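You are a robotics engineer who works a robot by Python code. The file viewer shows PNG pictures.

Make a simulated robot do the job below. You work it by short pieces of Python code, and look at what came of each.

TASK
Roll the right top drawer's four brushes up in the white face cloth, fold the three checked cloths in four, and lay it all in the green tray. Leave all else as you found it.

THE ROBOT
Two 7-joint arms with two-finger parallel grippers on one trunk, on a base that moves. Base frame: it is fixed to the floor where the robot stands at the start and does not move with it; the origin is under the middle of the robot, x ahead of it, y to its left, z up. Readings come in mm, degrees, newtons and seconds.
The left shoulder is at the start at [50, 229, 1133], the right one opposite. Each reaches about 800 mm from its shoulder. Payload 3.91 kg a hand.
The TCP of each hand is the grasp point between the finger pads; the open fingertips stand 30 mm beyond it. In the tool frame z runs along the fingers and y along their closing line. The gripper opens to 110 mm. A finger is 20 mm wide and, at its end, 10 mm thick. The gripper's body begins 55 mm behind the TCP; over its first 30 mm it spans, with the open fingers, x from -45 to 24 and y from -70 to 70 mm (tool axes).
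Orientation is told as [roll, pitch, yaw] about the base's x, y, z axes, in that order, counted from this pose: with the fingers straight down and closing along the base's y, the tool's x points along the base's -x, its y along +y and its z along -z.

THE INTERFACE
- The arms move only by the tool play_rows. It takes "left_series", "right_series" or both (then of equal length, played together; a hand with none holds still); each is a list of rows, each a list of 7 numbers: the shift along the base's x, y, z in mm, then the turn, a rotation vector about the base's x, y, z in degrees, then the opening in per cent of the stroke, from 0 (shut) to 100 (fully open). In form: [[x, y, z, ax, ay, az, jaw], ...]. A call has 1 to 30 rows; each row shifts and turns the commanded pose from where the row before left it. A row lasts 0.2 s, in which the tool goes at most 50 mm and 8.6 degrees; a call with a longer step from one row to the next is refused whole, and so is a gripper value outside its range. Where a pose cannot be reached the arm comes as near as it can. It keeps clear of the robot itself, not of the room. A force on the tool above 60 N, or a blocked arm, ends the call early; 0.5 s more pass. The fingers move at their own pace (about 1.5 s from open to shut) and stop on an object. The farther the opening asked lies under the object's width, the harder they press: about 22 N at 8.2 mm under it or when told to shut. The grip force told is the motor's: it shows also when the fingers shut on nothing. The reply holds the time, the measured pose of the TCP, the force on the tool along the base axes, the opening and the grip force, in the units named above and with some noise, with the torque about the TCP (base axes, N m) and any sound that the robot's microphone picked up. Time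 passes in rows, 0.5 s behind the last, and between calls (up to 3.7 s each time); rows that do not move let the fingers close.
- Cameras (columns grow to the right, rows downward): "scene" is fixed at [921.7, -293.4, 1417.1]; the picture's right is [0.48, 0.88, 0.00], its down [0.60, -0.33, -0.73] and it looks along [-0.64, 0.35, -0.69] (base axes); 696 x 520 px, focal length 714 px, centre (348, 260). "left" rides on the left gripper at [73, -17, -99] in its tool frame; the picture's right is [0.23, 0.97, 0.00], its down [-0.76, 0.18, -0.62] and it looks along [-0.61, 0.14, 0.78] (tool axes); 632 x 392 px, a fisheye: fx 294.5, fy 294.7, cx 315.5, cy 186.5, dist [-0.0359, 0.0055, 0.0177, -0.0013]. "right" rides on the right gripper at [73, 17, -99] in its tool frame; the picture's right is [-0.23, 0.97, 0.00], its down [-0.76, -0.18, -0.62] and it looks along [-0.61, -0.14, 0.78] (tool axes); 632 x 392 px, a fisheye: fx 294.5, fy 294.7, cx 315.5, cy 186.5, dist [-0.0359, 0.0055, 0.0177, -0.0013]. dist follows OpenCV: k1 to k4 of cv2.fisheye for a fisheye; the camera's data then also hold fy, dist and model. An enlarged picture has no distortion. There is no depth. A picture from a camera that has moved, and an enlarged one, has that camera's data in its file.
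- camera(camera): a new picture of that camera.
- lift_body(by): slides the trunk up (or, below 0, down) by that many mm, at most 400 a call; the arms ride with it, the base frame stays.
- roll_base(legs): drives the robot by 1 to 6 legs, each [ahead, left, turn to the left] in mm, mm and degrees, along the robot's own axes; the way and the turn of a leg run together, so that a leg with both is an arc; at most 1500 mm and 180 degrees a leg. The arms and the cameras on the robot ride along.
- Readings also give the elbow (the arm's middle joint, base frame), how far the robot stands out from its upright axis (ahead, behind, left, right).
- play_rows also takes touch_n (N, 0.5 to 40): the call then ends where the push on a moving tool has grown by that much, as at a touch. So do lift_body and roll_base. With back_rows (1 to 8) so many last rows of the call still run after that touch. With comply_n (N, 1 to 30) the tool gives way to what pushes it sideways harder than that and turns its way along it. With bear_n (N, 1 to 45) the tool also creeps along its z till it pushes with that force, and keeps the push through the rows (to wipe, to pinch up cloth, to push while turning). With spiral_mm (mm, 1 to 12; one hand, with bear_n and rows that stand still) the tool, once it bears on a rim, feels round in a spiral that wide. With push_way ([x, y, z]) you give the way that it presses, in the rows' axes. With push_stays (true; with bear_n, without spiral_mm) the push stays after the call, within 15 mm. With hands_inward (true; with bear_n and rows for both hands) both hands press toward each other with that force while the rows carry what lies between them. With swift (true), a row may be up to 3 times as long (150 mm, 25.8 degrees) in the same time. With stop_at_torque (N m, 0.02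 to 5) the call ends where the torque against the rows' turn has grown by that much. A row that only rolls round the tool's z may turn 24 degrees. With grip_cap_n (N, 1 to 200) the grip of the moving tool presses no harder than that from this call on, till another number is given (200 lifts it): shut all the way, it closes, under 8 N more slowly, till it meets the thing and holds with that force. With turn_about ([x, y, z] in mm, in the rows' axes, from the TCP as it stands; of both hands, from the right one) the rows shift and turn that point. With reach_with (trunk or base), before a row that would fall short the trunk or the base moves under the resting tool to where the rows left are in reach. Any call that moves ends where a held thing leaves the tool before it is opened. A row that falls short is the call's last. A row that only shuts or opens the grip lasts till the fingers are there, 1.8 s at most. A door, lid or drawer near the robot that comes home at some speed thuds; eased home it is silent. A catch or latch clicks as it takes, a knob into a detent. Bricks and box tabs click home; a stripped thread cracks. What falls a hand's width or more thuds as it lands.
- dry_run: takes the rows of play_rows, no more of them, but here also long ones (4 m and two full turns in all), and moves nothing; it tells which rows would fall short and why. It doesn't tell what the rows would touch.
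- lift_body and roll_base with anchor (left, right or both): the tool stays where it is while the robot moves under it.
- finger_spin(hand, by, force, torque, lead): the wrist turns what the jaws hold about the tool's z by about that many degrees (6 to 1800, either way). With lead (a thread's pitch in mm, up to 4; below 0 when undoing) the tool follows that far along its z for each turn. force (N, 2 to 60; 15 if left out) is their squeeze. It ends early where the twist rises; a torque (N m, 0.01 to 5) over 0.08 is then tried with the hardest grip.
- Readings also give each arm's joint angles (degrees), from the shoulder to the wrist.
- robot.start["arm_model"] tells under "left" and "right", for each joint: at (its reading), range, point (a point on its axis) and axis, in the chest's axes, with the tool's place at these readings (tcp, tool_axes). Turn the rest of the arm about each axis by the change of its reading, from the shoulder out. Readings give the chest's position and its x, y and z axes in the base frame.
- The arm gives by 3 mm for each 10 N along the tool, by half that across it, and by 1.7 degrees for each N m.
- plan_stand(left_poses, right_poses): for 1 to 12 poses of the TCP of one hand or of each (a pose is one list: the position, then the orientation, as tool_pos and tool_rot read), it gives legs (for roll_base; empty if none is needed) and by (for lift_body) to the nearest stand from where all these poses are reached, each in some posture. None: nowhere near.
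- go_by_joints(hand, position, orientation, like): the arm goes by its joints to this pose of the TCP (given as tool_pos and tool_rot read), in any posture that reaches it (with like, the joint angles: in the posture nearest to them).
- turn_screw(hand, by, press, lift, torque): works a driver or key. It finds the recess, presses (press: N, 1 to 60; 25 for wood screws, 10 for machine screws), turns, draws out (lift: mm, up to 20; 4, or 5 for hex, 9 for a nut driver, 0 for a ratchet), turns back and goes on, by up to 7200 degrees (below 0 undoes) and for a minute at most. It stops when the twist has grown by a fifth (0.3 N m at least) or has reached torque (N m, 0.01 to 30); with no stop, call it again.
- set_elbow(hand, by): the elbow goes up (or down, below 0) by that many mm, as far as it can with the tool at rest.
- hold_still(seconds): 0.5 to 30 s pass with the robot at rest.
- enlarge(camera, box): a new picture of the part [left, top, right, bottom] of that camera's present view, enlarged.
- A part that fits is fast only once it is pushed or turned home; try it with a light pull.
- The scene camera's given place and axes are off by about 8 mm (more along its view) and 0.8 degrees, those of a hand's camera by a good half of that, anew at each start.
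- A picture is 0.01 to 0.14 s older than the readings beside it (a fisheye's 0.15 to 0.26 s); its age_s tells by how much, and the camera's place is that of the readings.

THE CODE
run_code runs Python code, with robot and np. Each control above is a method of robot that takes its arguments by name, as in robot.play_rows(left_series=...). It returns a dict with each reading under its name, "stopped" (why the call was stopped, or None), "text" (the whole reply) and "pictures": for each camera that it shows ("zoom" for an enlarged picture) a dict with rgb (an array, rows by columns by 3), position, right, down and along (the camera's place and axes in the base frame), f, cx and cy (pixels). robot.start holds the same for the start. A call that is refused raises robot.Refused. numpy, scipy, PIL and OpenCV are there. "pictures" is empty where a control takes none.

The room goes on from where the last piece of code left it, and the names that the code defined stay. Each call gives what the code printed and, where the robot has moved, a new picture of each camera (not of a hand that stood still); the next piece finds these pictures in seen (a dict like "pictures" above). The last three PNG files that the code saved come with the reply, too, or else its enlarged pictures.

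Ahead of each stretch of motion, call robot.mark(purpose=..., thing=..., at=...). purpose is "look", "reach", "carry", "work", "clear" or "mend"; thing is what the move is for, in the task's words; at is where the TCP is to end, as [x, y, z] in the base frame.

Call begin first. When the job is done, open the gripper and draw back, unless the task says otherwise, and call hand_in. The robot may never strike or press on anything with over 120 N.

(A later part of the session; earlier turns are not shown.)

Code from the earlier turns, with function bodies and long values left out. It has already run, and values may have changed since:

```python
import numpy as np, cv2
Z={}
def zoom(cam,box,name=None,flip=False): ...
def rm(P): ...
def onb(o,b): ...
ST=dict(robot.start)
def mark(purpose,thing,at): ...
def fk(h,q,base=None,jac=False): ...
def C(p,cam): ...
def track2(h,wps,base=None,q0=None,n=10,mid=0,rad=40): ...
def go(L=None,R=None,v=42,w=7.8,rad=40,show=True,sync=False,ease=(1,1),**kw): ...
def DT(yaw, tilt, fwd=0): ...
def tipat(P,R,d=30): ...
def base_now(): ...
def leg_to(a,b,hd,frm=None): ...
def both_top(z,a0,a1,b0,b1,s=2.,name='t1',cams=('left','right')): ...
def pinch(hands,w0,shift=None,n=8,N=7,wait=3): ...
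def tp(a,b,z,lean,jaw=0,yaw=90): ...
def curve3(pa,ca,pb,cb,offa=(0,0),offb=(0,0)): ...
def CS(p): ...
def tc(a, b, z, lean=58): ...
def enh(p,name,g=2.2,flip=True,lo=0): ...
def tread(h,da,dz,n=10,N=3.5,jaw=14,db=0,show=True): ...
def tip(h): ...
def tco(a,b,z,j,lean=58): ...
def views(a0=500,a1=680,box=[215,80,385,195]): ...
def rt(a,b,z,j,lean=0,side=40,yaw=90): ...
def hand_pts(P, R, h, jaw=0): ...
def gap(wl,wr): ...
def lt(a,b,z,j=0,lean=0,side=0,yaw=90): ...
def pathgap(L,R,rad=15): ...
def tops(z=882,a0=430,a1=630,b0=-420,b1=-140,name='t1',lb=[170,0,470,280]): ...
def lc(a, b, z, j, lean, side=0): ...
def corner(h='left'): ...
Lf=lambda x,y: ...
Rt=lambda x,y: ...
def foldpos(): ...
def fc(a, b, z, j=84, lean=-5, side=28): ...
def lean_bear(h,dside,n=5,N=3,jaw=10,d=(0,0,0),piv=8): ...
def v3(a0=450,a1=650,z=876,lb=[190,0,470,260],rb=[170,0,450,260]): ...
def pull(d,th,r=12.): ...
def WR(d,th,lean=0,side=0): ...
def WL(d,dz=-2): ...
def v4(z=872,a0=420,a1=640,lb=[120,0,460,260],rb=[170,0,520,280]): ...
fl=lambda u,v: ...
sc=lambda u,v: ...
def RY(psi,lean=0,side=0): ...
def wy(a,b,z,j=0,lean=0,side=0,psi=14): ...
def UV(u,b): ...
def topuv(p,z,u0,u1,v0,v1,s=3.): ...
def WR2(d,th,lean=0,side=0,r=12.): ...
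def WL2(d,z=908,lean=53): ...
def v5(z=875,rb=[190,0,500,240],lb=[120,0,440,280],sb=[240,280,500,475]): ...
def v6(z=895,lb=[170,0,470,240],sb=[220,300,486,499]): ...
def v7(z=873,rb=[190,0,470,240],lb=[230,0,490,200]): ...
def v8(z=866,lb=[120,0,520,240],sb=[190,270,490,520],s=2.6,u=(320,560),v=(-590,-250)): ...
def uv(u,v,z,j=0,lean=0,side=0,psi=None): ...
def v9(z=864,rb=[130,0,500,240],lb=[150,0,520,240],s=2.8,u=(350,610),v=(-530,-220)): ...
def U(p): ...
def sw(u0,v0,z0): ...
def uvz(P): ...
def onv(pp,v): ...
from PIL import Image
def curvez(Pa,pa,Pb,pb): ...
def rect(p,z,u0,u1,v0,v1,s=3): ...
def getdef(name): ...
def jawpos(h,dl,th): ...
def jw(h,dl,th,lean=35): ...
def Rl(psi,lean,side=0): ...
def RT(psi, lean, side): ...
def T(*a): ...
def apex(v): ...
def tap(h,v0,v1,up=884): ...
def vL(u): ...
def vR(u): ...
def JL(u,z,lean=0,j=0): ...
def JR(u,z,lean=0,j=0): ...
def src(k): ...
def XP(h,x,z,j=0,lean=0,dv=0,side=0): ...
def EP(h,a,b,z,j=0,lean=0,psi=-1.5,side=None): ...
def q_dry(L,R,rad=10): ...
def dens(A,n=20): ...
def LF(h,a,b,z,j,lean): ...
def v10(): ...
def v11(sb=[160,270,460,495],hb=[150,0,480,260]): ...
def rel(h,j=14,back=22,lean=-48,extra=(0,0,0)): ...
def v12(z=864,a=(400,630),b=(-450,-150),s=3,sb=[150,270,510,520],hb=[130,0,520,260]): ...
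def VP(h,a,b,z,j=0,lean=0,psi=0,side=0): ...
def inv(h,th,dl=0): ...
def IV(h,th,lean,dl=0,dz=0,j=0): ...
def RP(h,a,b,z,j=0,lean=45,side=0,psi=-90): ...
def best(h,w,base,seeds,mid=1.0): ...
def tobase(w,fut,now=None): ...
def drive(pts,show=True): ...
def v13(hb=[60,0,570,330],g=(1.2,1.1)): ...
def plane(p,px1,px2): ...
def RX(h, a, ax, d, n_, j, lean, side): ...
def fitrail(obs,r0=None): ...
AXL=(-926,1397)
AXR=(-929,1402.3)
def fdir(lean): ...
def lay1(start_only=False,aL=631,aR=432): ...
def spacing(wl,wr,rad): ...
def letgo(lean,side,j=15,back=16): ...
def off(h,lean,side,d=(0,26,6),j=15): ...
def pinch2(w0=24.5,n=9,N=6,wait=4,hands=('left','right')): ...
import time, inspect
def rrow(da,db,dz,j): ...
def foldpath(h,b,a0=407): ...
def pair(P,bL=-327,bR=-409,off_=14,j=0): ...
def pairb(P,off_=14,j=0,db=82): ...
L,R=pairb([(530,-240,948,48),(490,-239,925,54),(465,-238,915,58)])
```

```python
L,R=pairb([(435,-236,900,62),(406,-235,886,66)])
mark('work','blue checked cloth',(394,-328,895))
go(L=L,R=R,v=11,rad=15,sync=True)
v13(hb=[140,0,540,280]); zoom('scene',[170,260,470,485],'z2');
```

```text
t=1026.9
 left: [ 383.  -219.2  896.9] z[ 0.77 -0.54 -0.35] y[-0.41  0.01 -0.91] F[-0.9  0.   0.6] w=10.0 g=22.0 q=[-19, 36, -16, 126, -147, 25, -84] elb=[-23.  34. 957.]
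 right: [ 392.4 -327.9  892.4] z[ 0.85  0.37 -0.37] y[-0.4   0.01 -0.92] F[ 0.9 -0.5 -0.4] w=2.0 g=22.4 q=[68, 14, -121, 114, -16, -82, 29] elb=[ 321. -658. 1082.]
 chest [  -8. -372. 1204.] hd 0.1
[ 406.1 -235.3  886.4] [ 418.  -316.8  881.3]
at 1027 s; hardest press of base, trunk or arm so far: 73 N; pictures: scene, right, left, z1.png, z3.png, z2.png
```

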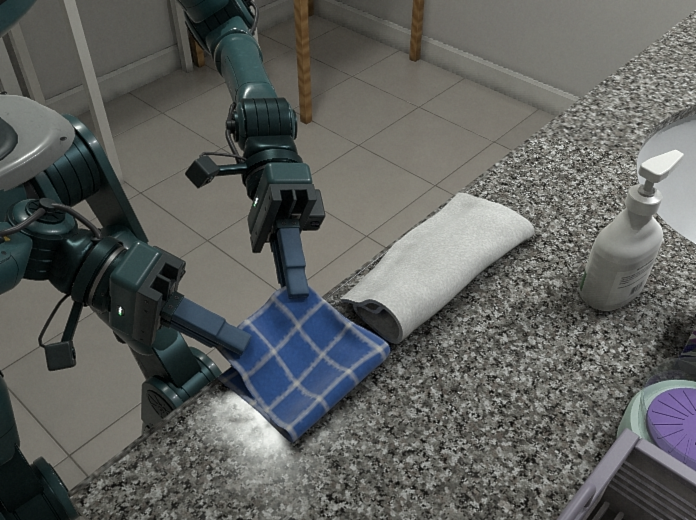

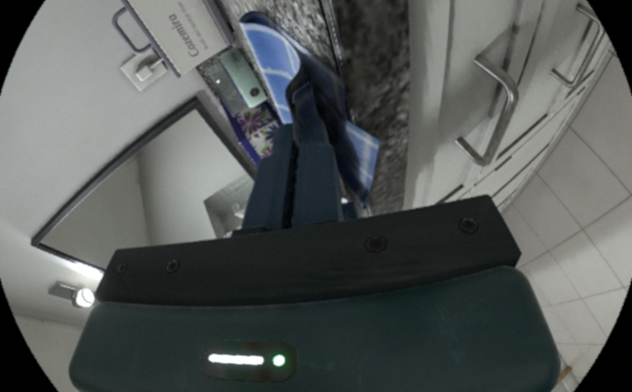

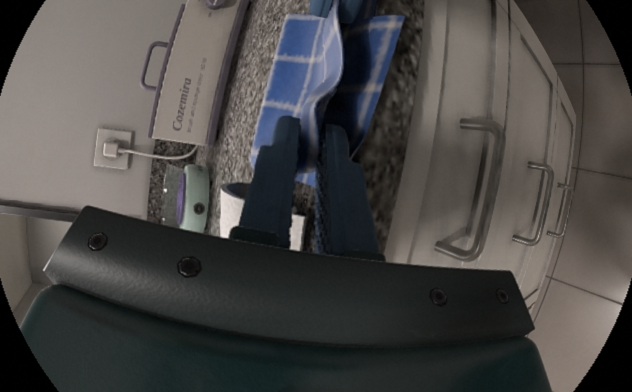

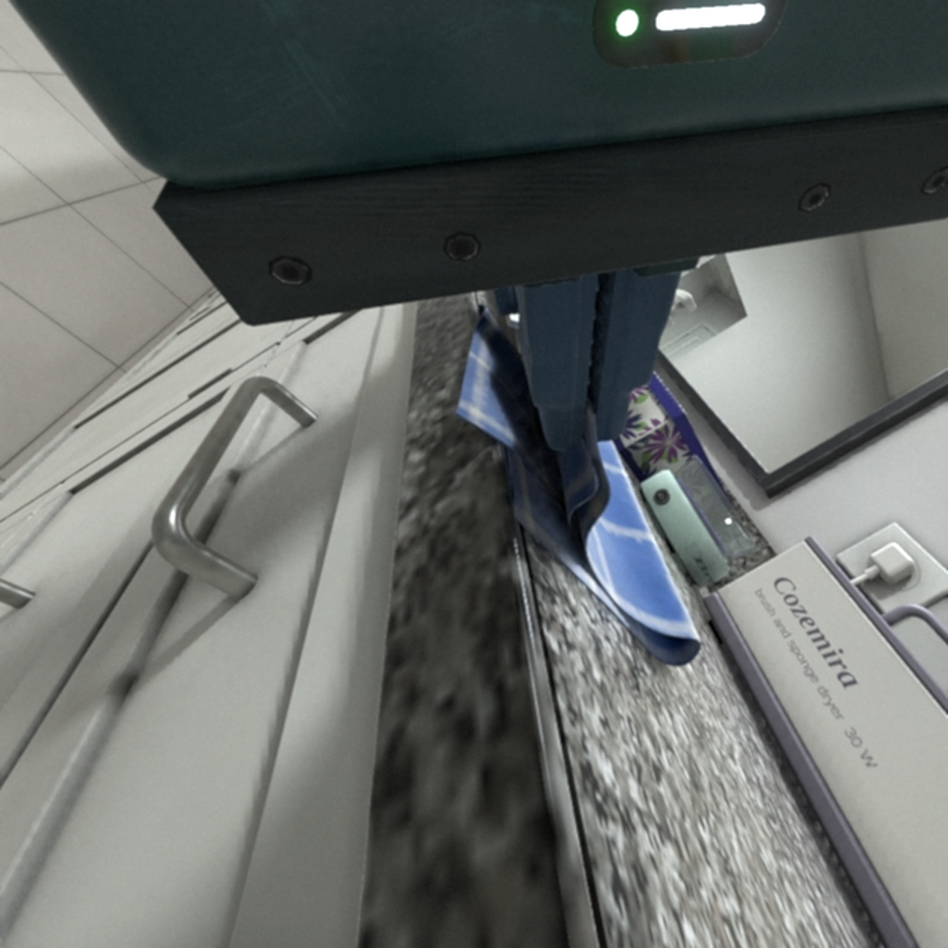

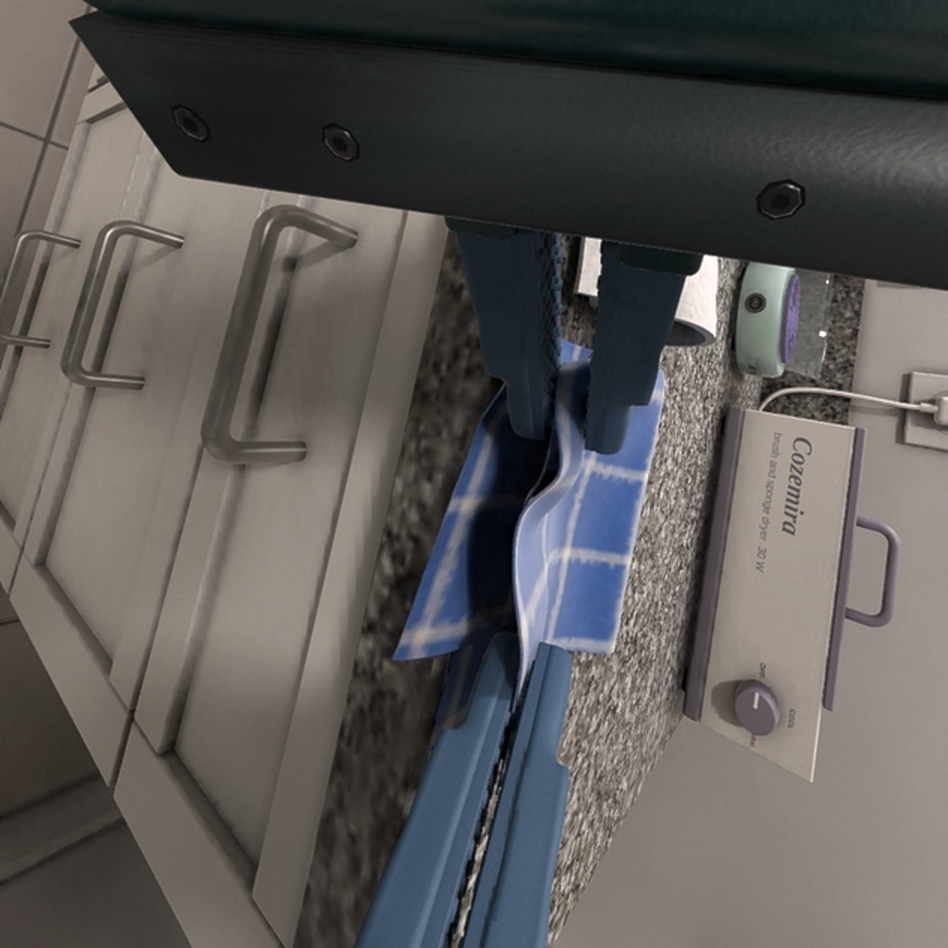

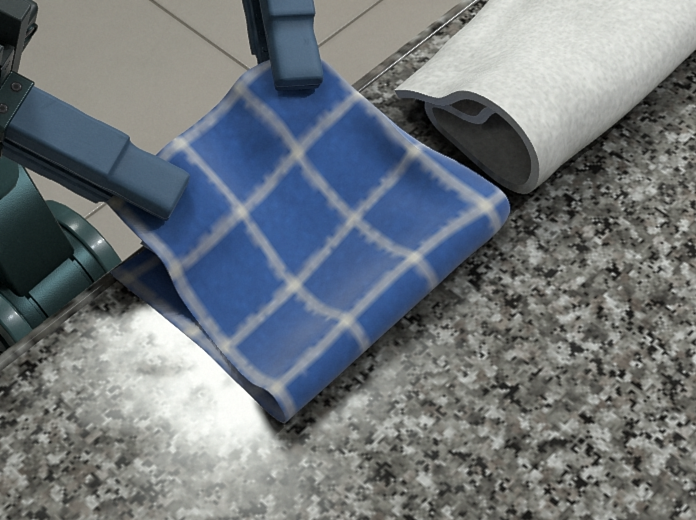

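```python
tl,tr=tip('left'),tip('right')
mark('clear','blue checked cloth',(345,-330,900))
L=[EP('left',tl[0]+6,tl[1],tl[2],20,63),EP('left',tl[0]-8,tl[1]+6,tl[2]-1,22,58),EP('left',tl[0]-30,tl[1]+12,tl[2]+0,22,55)]
R=[EP('right',tr[0]+7,tr[1],tr[2]+3,15,63),EP('right',tr[0]-12,tr[1]-5,tr[2]+2,18,58),EP('right',tr[0]-42,tr[1]-10,tr[2]+3,20,55)]
go(L=L[:1],R=R[:1],v=2.5,sync=True,show=False)
go(L=L[1:],R=R[1:],v=9,rad=8,sync=True)
v13(hb=[140,0,540,280]); zoom('scene',[170,260,470,485],'z2');
```

```text
t=1030.3
 left: [ 355.7 -207.2  901.5] z[ 0.69 -0.53 -0.49] y[-0.57  0.02 -0.82] F[-1.1 -0.2  0.6] w=22.6 g=0.1 q=[-22, 39, -12, 133, -144, 38, -77] elb=[-32.  48. 970.]
 right: [ 352.8 -338.3  901.1] z[ 0.77  0.37 -0.53] y[-0.57  0.02 -0.82] F[ 0.7 -0.2 -0.4] w=20.1 g=0.1 q=[69, 17, -118, 123, -5, -83, 28] elb=[ 321. -672. 1088.]
 chest [  -8. -372. 1204.] hd 0.1
[ 376.5 -223.   886.7] [ 375.7 -327.3  885.3]
at 1030 s; hardest press of base, trunk or arm so far: 73 N; pictures: scene, right, left, z1.png, z3.png, z2.png
```

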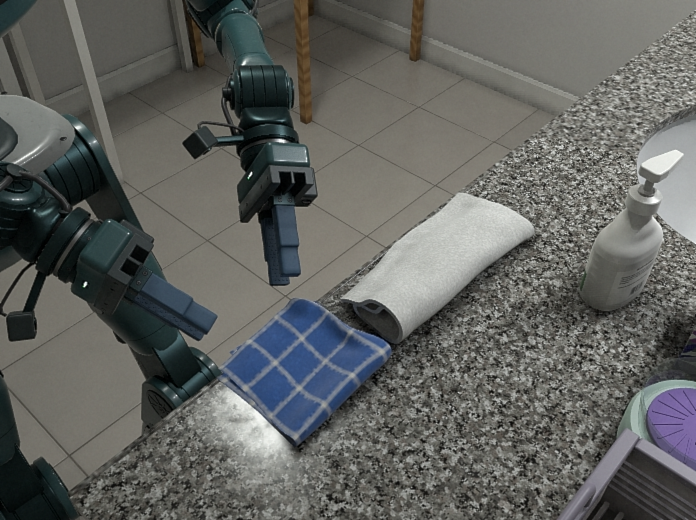

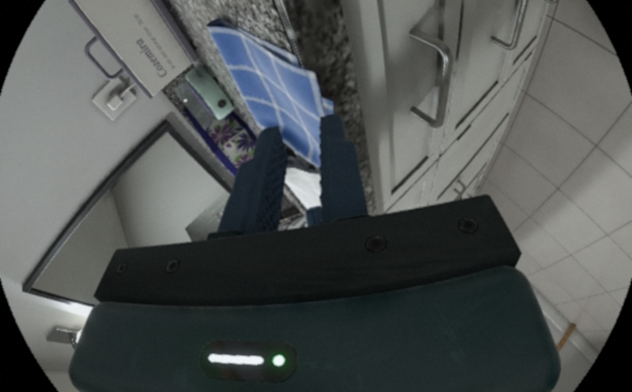

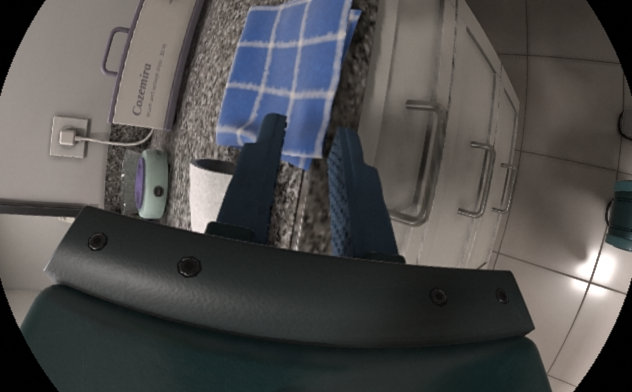

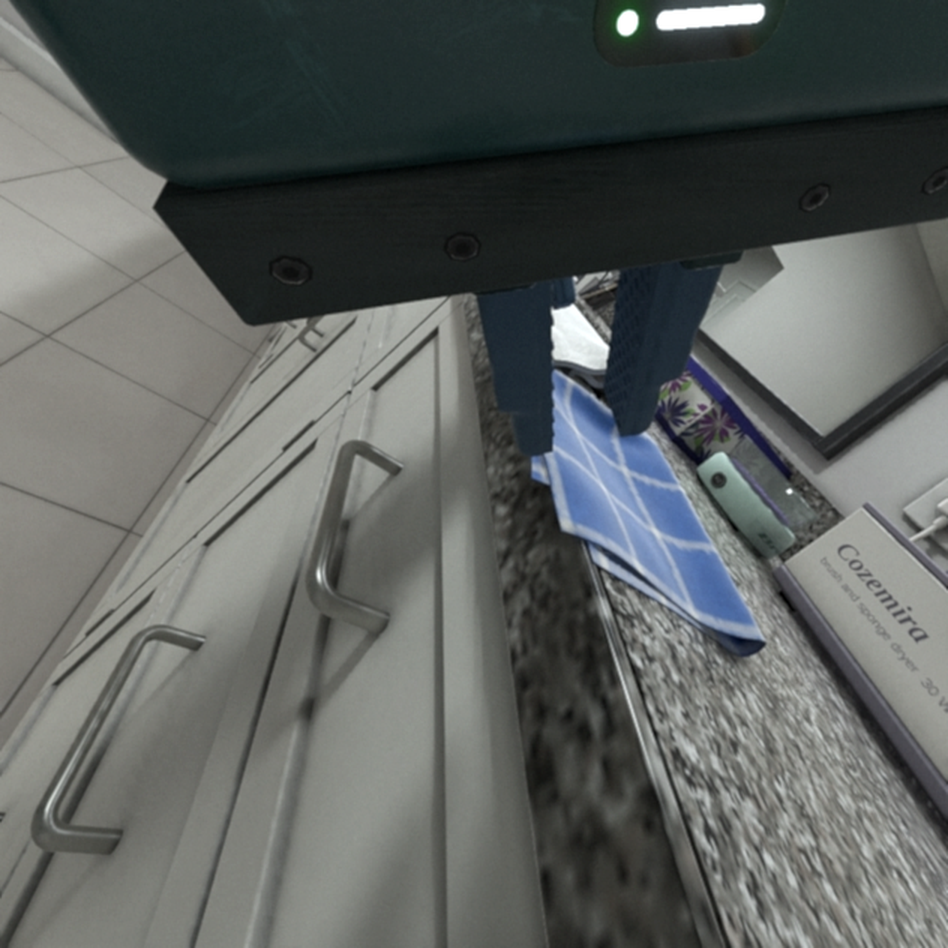

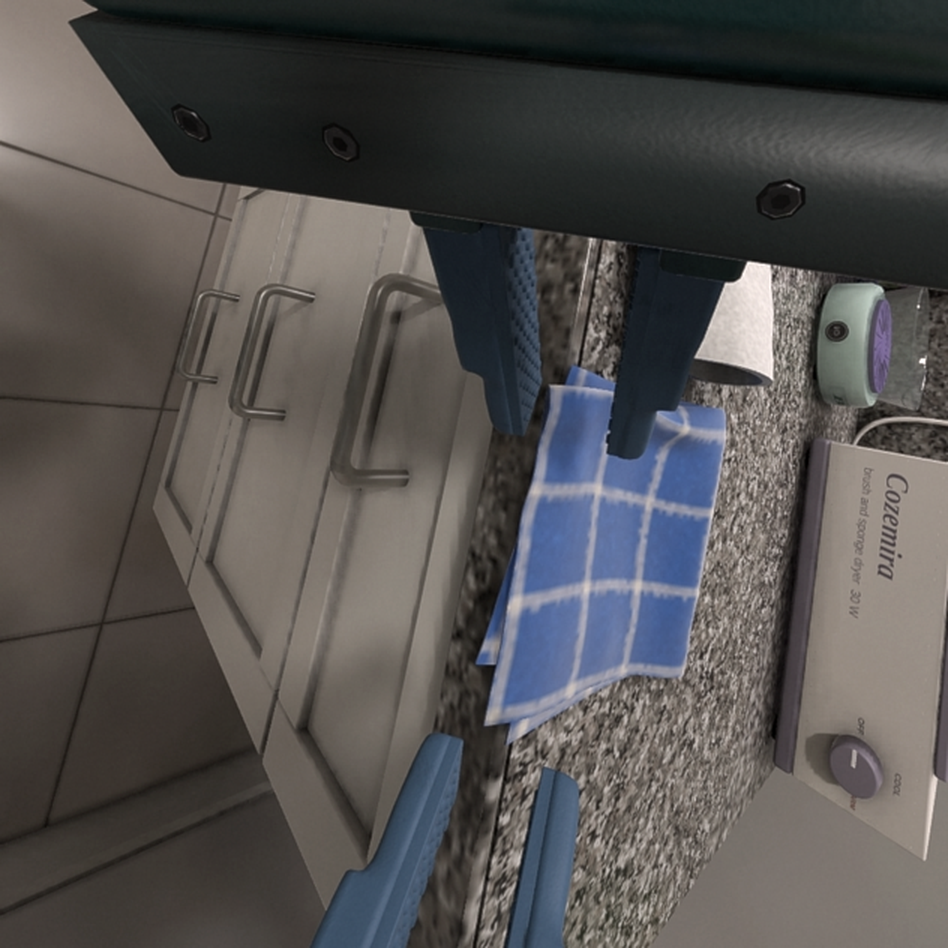

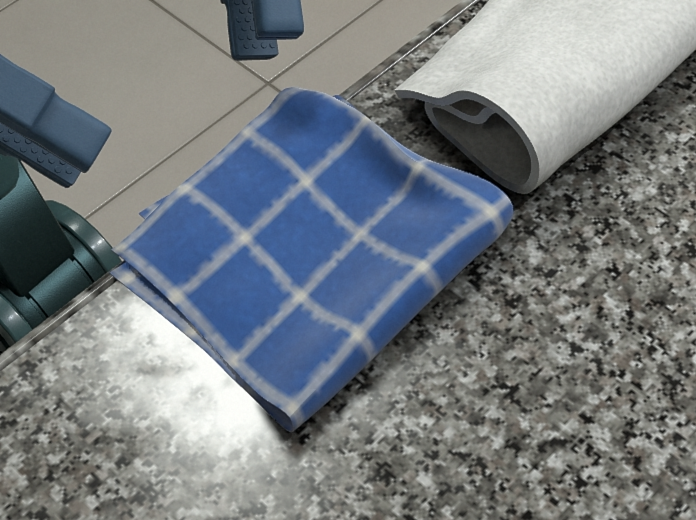

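```python
STK=(5,-450,-88)
print(AXL,AXR)
preL=tobase(RP('left',34,-812,1440,30,58,-5),STK); preR=tobase(RP('right',-154,-812,1440,30,62,15),STK)
L=[EP('left',385,-235,1000,26,50,side=-25),EP('left',400,-290,1250,28,55,side=-15),preL]
R=[EP('right',385,-365,1000,26,50,side=22),EP('right',400,-470,1250,28,58,side=18),preR]
print(preL[0].round(),preR[0].round(),np.round(pathgap(L,R)).min(),q_dry(L,R,60))
```

```text
(-926, 1397) (-929, 1402.3)
[ 329. -352. 1456.] [ 322. -550. 1454.] 83.0 (17, 'left hand would fall short: row 4, 5, 6, 7, 8, 9, 10, 11, 12, 13, 14, 15, 16, 17 (row 4: joint 4 at its end (1 is at the shoulder); short by 39.0 mm and 2.0 degrees; another posture of the arm reaches the last pose; with reach_with the robot looks for a place from which the rows are in reach)\nright hand would fall short: row 7, 8, 9, 10, 11, 12 (row 7: joint 4 at its end (1 is at the shoulder); short by 40.0 mm and 1')
at 1030 s; hardest press of base, trunk or arm so far: 73 N; pictures: scene
```

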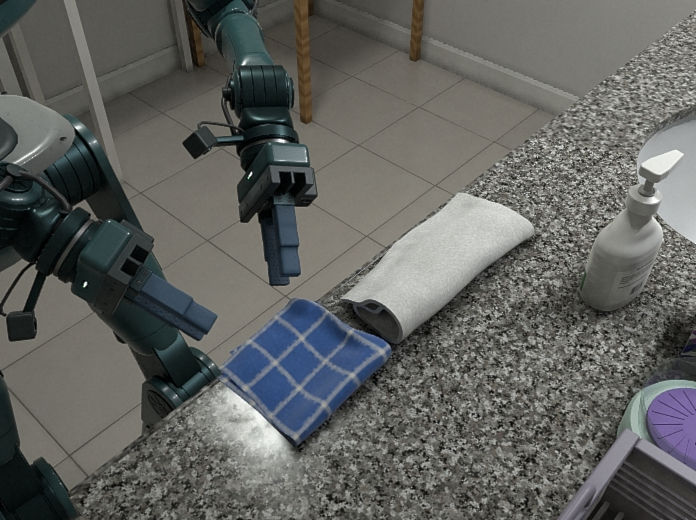

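```python
for STK in [(5,-430,-88),(5,-400,-88)]:
  preL=tobase(RP('left',34,-812,1440,30,58,-5),STK); preR=tobase(RP('right',-154,-812,1440,30,62,15),STK)
  for am in (470,520):
    L=[EP('left',am-40,-235,1000,26,42,side=-28),EP('left',am,-290,1250,28,45,side=-20),preL]
    R=[EP('right',am-40,-365,1000,26,45,side=22),EP('right',am,-470,1250,28,50,side=20),preR]
    print(STK,am,np.round(pathgap(L,R)).min(),q_dry(L,R,60))
```

```text
(5, -430, -88) 470 83.0 (17, 'every row is in reach')
(5, -430, -88) 520 83.0 (19, 'every row is in reach')
(5, -400, -88) 470 83.0 (17, 'every row is in reach')
(5, -400, -88) 520 83.0 (18, 'every row is in reach')
at 1030 s; hardest press of base, trunk or arm so far: 73 N; pictures: scene
```

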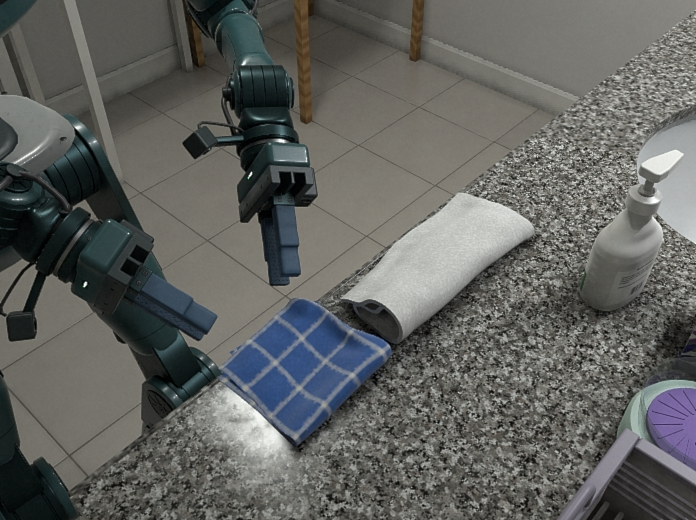

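```python
for STK in [(5,-420,-88),(5,-400,-88),(-10,-410,-90)]:
    preL=tobase(RP('left',34,-812,1440,30,58,-5),STK); preR=tobase(RP('right',-154,-812,1440,30,62,15),STK)
    L=[EP('left',430,-235,1000,26,42,side=-28),EP('left',470,-290,1250,28,45,side=-20),preL]
    R=[EP('right',430,-365,1000,26,45,side=22),EP('right',470,-470,1250,28,50,side=20),preR]
    L2=L+[tobase(w,STK) for w in (RX('left',34,AXL,-40,0,30,70,-5),RX('left',34,AXL,3,0,30,70,-5),RP('left',34,-790,1440,0,48,-5))]
    R2=R+[tobase(w,STK) for w in (RX('right',-154,AXR,-40,0,30,80,15),RX('right',-154,AXR,3,0,30,80,15),RP('right',-154,-790,1440,0,48,15))]
    print(STK,np.round(pathgap(L2,R2)).min(),q_dry(L2,R2,5))
    for h,w in(('left',L),('right',R)):
        Q,E=track2(h,w); print(h,Q[-1].round(),rm(fk(h,Q[-1])[2][3]).round())
```

```text
(5, -420, -88) 82.0 (25, 'every row is in reach')
left [ 128.   14.  -56.   98. -106.  114.  -16.] [ 275.  -85. 1400.]
right [140.  53. -70. 114.  94. -91. -29.] [ 166. -837. 1363.]
(5, -400, -88) 82.0 (25, 'every row is in reach')
left [ 125.   13.  -54.   96. -110.  114.  -20.] [ 285.  -90. 1389.]
right [138.  52. -71. 112.  92. -89. -31.] [ 173. -834. 1361.]
(-10, -410, -90) 82.0 (24, 'every row is in reach')
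left [ 128.   18.  -56.  100. -105.  114.  -18.] [ 272.  -62. 1396.]
right [139.  49. -71. 112.  92. -88. -28.] [ 182. -821. 1373.]
at 1030 s; hardest press of base, trunk or arm so far: 73 N; pictures: scene
```

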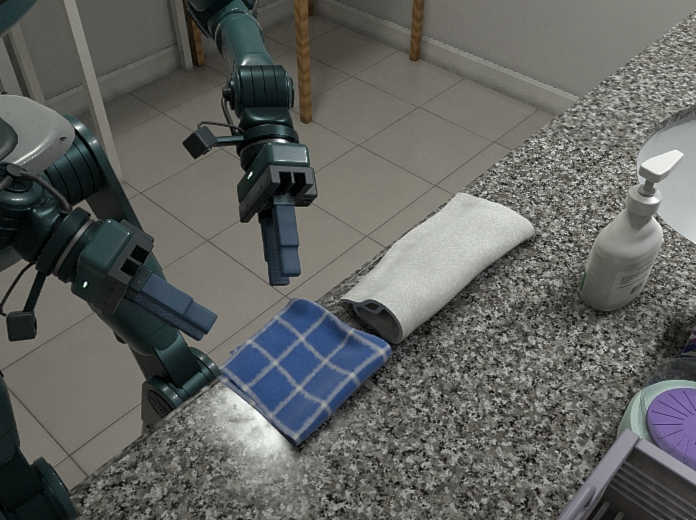

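```python
STK=(0,-385,-88)
def rise(bm=-835):
    L=[RP('left',110,bm+30,1020,26,38,-28),RP('left',70,bm,1250,28,40,-20),RP('left',34,-812,1440,30,58,-5)]
    R=[RP('right',-20,bm+30,1020,26,42,22),RP('right',-100,bm,1250,28,45,20),RP('right',-154,-812,1440,30,62,15)]
    return L,R
for bm in(-825,-845):
    L,R=rise(bm)
    L2=[tobase(w,STK) for w in L+[RX('left',34,AXL,-40,0,30,70,-5),RX('left',34,AXL,3,0,30,70,-5),RP('left',34,-790,1440,0,48,-5)]]
    R2=[tobase(w,STK) for w in R+[RX('right',-154,AXR,-40,0,30,80,15),RX('right',-154,AXR,3,0,30,80,15),RP('right',-154,-790,1440,0,48,15)]]
    print(bm,np.round(pathgap(L2,R2)).min(),q_dry(L2,R2,20))
```

```text
-825 82.0 (24, 'every row is in reach')
-845 82.0 (24, 'every row is in reach')
at 1030 s; hardest press of base, trunk or arm so far: 73 N; pictures: scene
```

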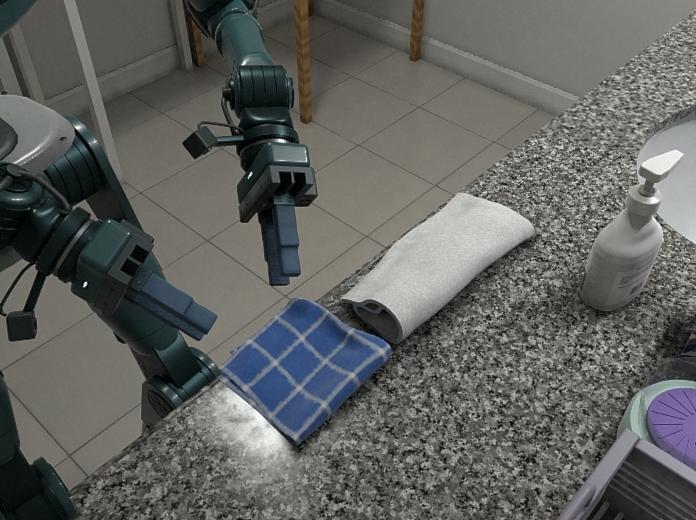

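```python
L,R=rise(-825)
mark('reach','black checked cloth',(-160,-790,1455))
go(L=[EP('left',380,-228,940,24,48,side=-30),tobase(L[0],STK)],R=[EP('right',378,-340,940,24,50,side=22),tobase(R[0],STK)],v=35,rad=30,sync=True)
e=rm(np.array(ST['right_elbow'])) if 'right_elbow' in ST else None
print(e, np.hypot(e[0]+8,e[1]+372) if e is not None else [k for k in ST])
```

```text
t=1032.2
 left: [ 389.4 -261.2 1040.6] z[ 0.52 -0.49 -0.7 ] y[-0.79  0.03 -0.61] F[-1.2 -0.1  0.2] w=25.7 g=0.1 q=[23, 30, -22, 139, -135, 92, -48] elb=[166.   5. 962.]
 right: [ 381.8 -415.5 1040.8] z[ 0.63  0.36 -0.69] y[-0.74  0.02 -0.67] F[ 0.3 -0.2 -0.4] w=26.2 g=0.0 q=[90, 39, -98, 139, 38, -72, 13] elb=[ 295. -781. 1203.]
 chest [  -8. -372. 1205.] hd 0.1
[ 295.45643193 -780.79650155 1203.1       ] 509.11726130505974
at 1032 s; hardest press of base, trunk or arm so far: 73 N; pictures: scene, right, left
```

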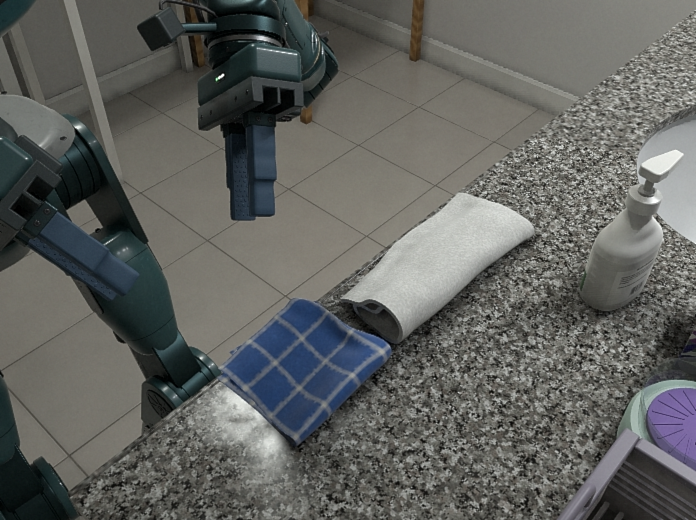

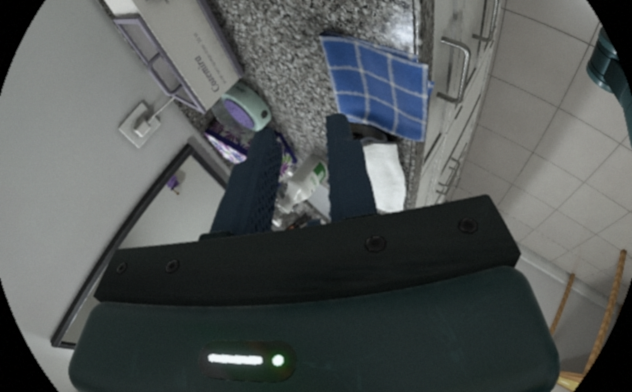

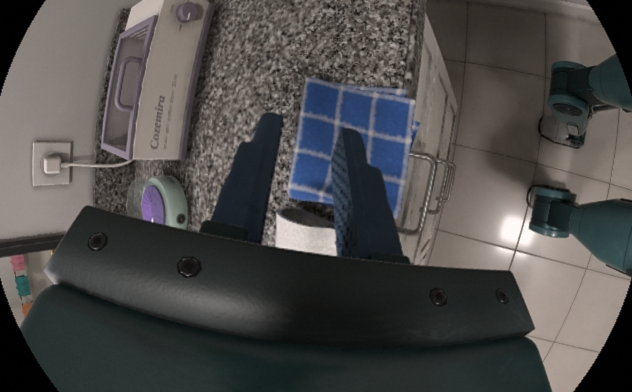

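```python
drive([(-2,-315,-37),STK])
L,R=rise(-825)
print(q_dry(L[1:],R[1:],60))
v13(hb=[0,0,632,392])
```

```text
t=1036.6
 left: [ 134.  -773.3 1040.6] z[-0.46 -0.55 -0.7 ] y[-0.01  0.79 -0.61] F[-0.2  1.   0. ] w=25.7 g=0.0 q=[23, 30, -22, 139, -135, 92, -48] elb=[ 387. -535.  961.]
 right: [ -21.2 -774.8 1040.6] z[ 0.39 -0.61 -0.69] y[-0.02  0.75 -0.67] F[-0.2 -0.3 -0.1] w=26.2 g=0.1 q=[90, 39, -98, 139, 38, -72, 13] elb=[-391. -709. 1203.]
 chest [   0. -383. 1205.] hd -86.6
(13, 'every row is in reach')
[ 120.2 -789.8 1019.7] [  -9.4 -793.1 1019.9]
at 1037 s; hardest press of base, trunk or arm so far: 73 N; pictures: scene, right, left, z1.png, z3.png
```

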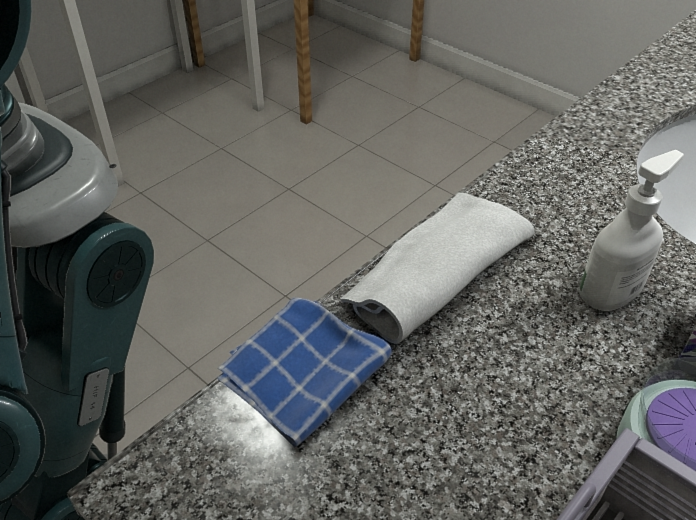

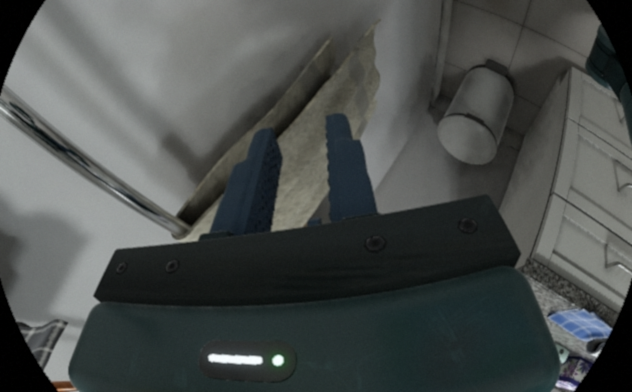

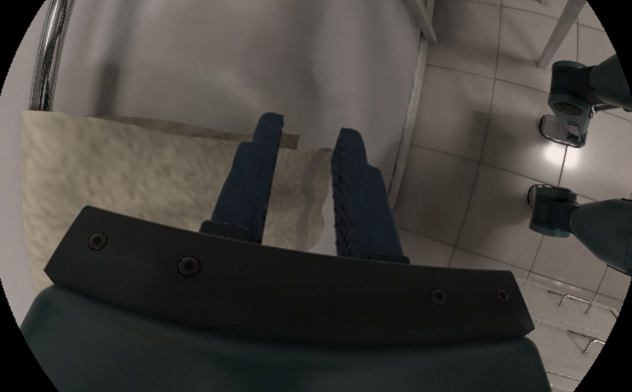

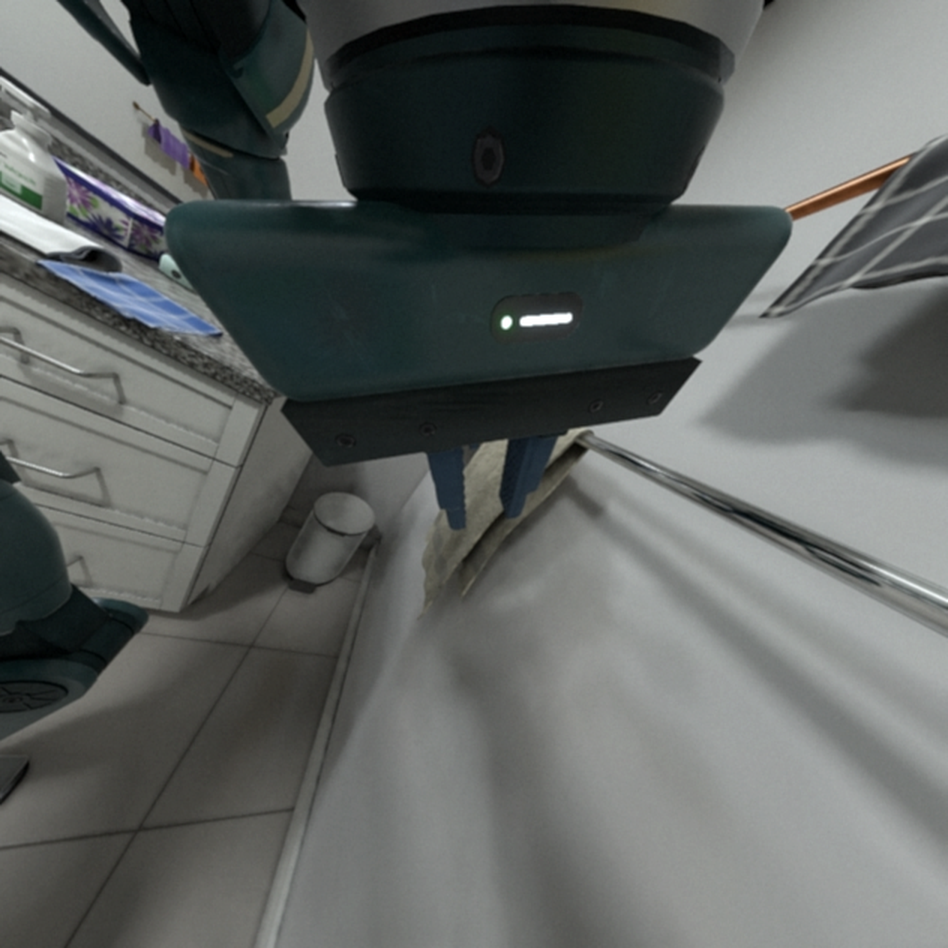

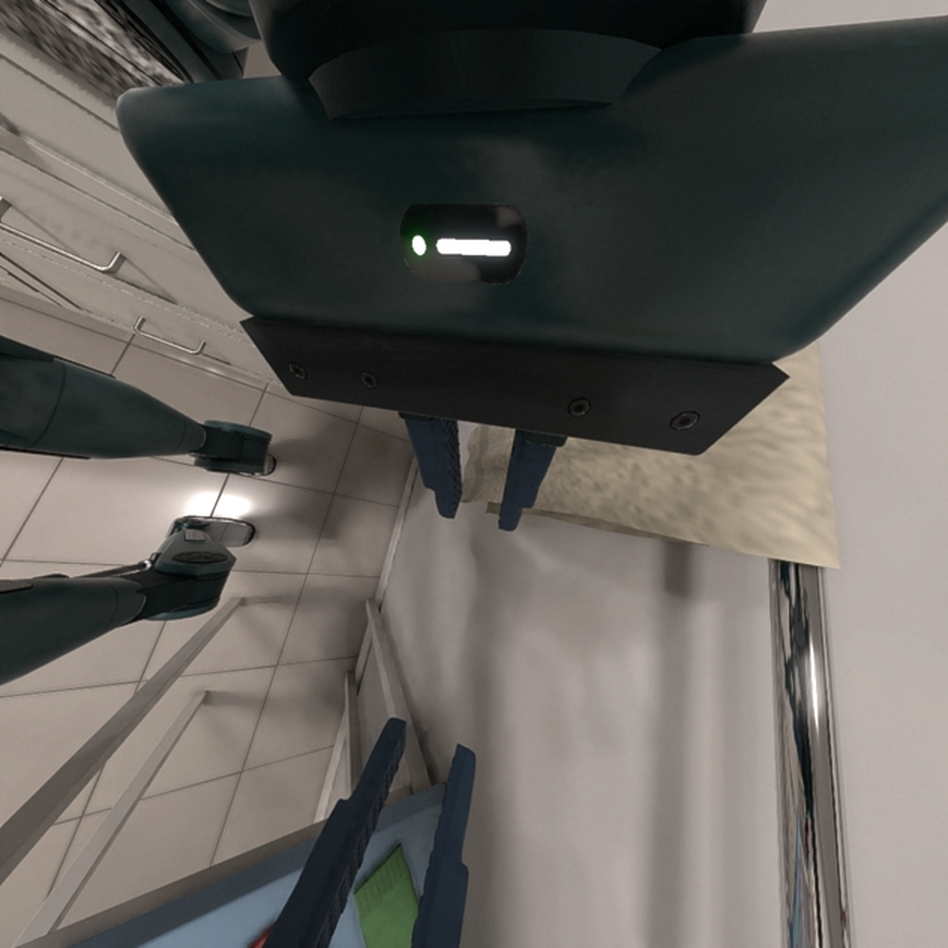

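```python
go(L=L[1:],R=R[1:],v=42,rad=60,sync=True)
v13(hb=[0,0,632,392])
```

```text
t=1040.1
 left: [  36.5 -786.4 1456.1] z[-0.09 -0.84 -0.53] y[-0.    0.53 -0.85] F[-0.   1.1  0.6] w=28.6 g=0.0 q=[135, 18, -70, 94, -99, 99, -19] elb=[ 322. -623. 1423.]
 right: [-162.3 -786.3 1453.6] z[ 0.26 -0.85 -0.46] y[-0.    0.47 -0.88] F[-0.4 -0.9 -0.4] w=29.1 g=0.0 q=[136, 52, -70, 111, 90, -90, -32] elb=[-448. -600. 1357.]
 chest [   0. -383. 1205.] hd -86.7
[  33.9 -811.8 1440.2] [-154.6 -811.8 1439.9]
at 1040 s; hardest press of base, trunk or arm so far: 73 N; pictures: scene, right, left, z1.png, z3.png
```

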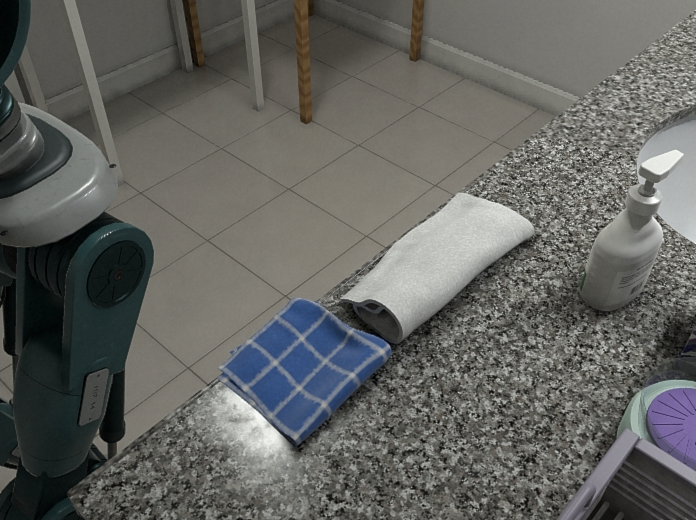

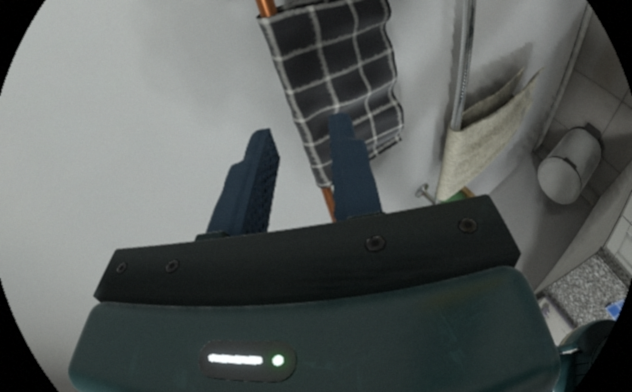

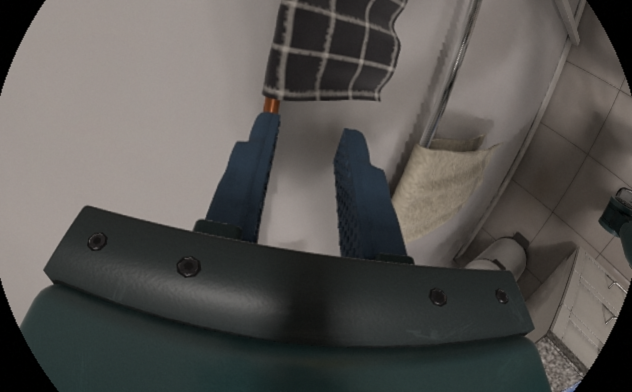

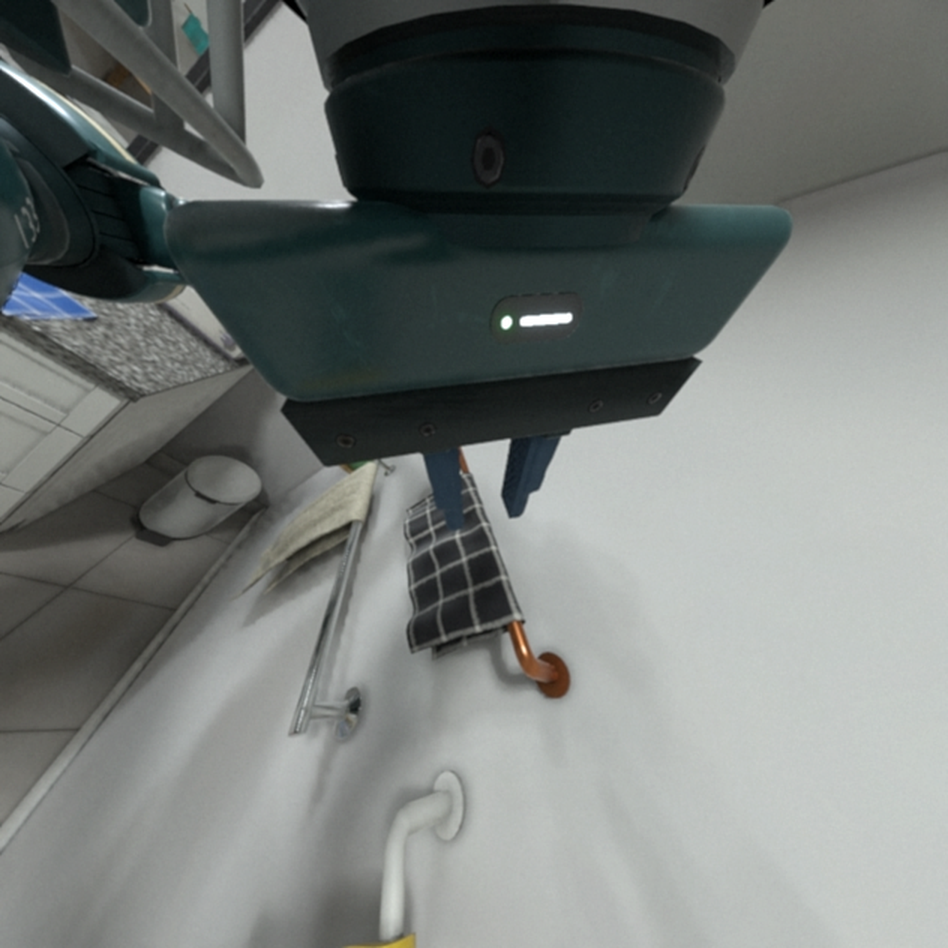

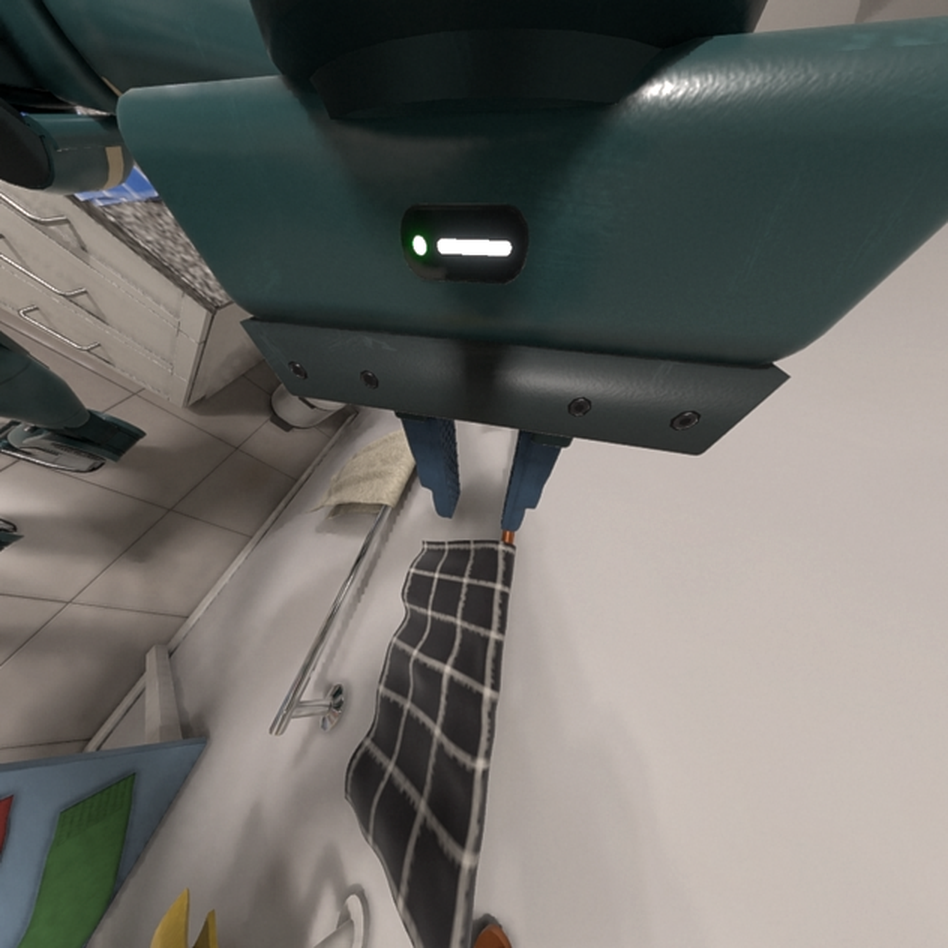

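```python
pr=C(zoom('right',[215,0,335,120],'z1'),'right'); pl=C(zoom('left',[220,10,340,130],'z3'),'left')
enh(Z['z1'],'z1',1.5,True); enh(Z['z3'],'z3',1.5,True)
pr2=C(zoom('right',[230,0,440,210],'z2'),'right'); pl2=C(zoom('left',[230,0,430,140],'z4'),'left')
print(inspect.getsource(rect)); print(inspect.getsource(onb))
ims=[rect(p,(0,-921,0),(1,0,0),(0,0,1),-200,90,1250,1420,3,None,20) for p in(pl2,pr2)]
Image.fromarray(np.vstack(ims)).save('t1.png')
enh(Z['z1'],'z1',1.5,True); enh(Z['z3'],'z3',1.5,True)
```

```text
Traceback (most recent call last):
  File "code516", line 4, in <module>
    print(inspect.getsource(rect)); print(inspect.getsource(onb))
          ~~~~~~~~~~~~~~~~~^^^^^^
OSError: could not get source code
at 1040 s; hardest press of base, trunk or arm so far: 73 N; pictures: z3.png, z2.png, z4.png
```

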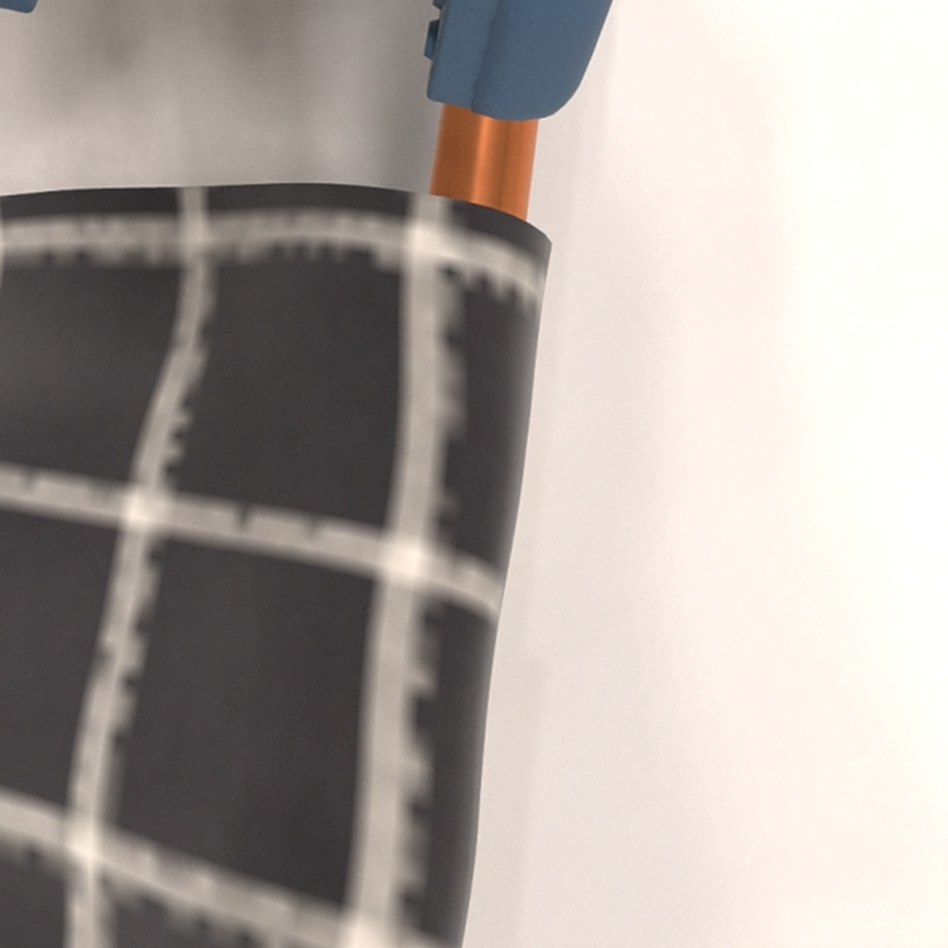

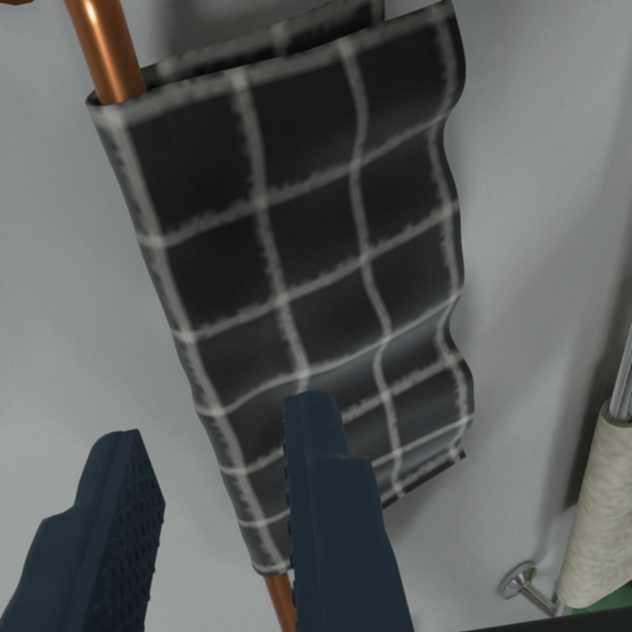

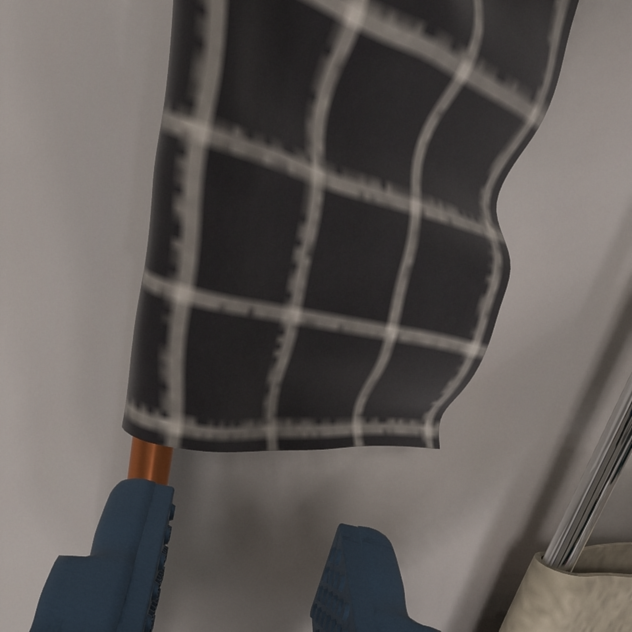

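```python
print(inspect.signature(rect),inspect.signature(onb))
ims=[rect(p,(0,-919,0),(1,0,0),(0,0,1),-200,90,1250,1420,3,None,20) for p in(pl2,pr2)]
Image.fromarray(np.vstack(ims)).save('t1.png')
enh(Z['z1'],'z1',1.5,True)
```

```text
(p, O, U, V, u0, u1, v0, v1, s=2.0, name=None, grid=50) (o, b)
at 1040 s; hardest press of base, trunk or arm so far: 73 N; pictures: t1.png, z1.png
```

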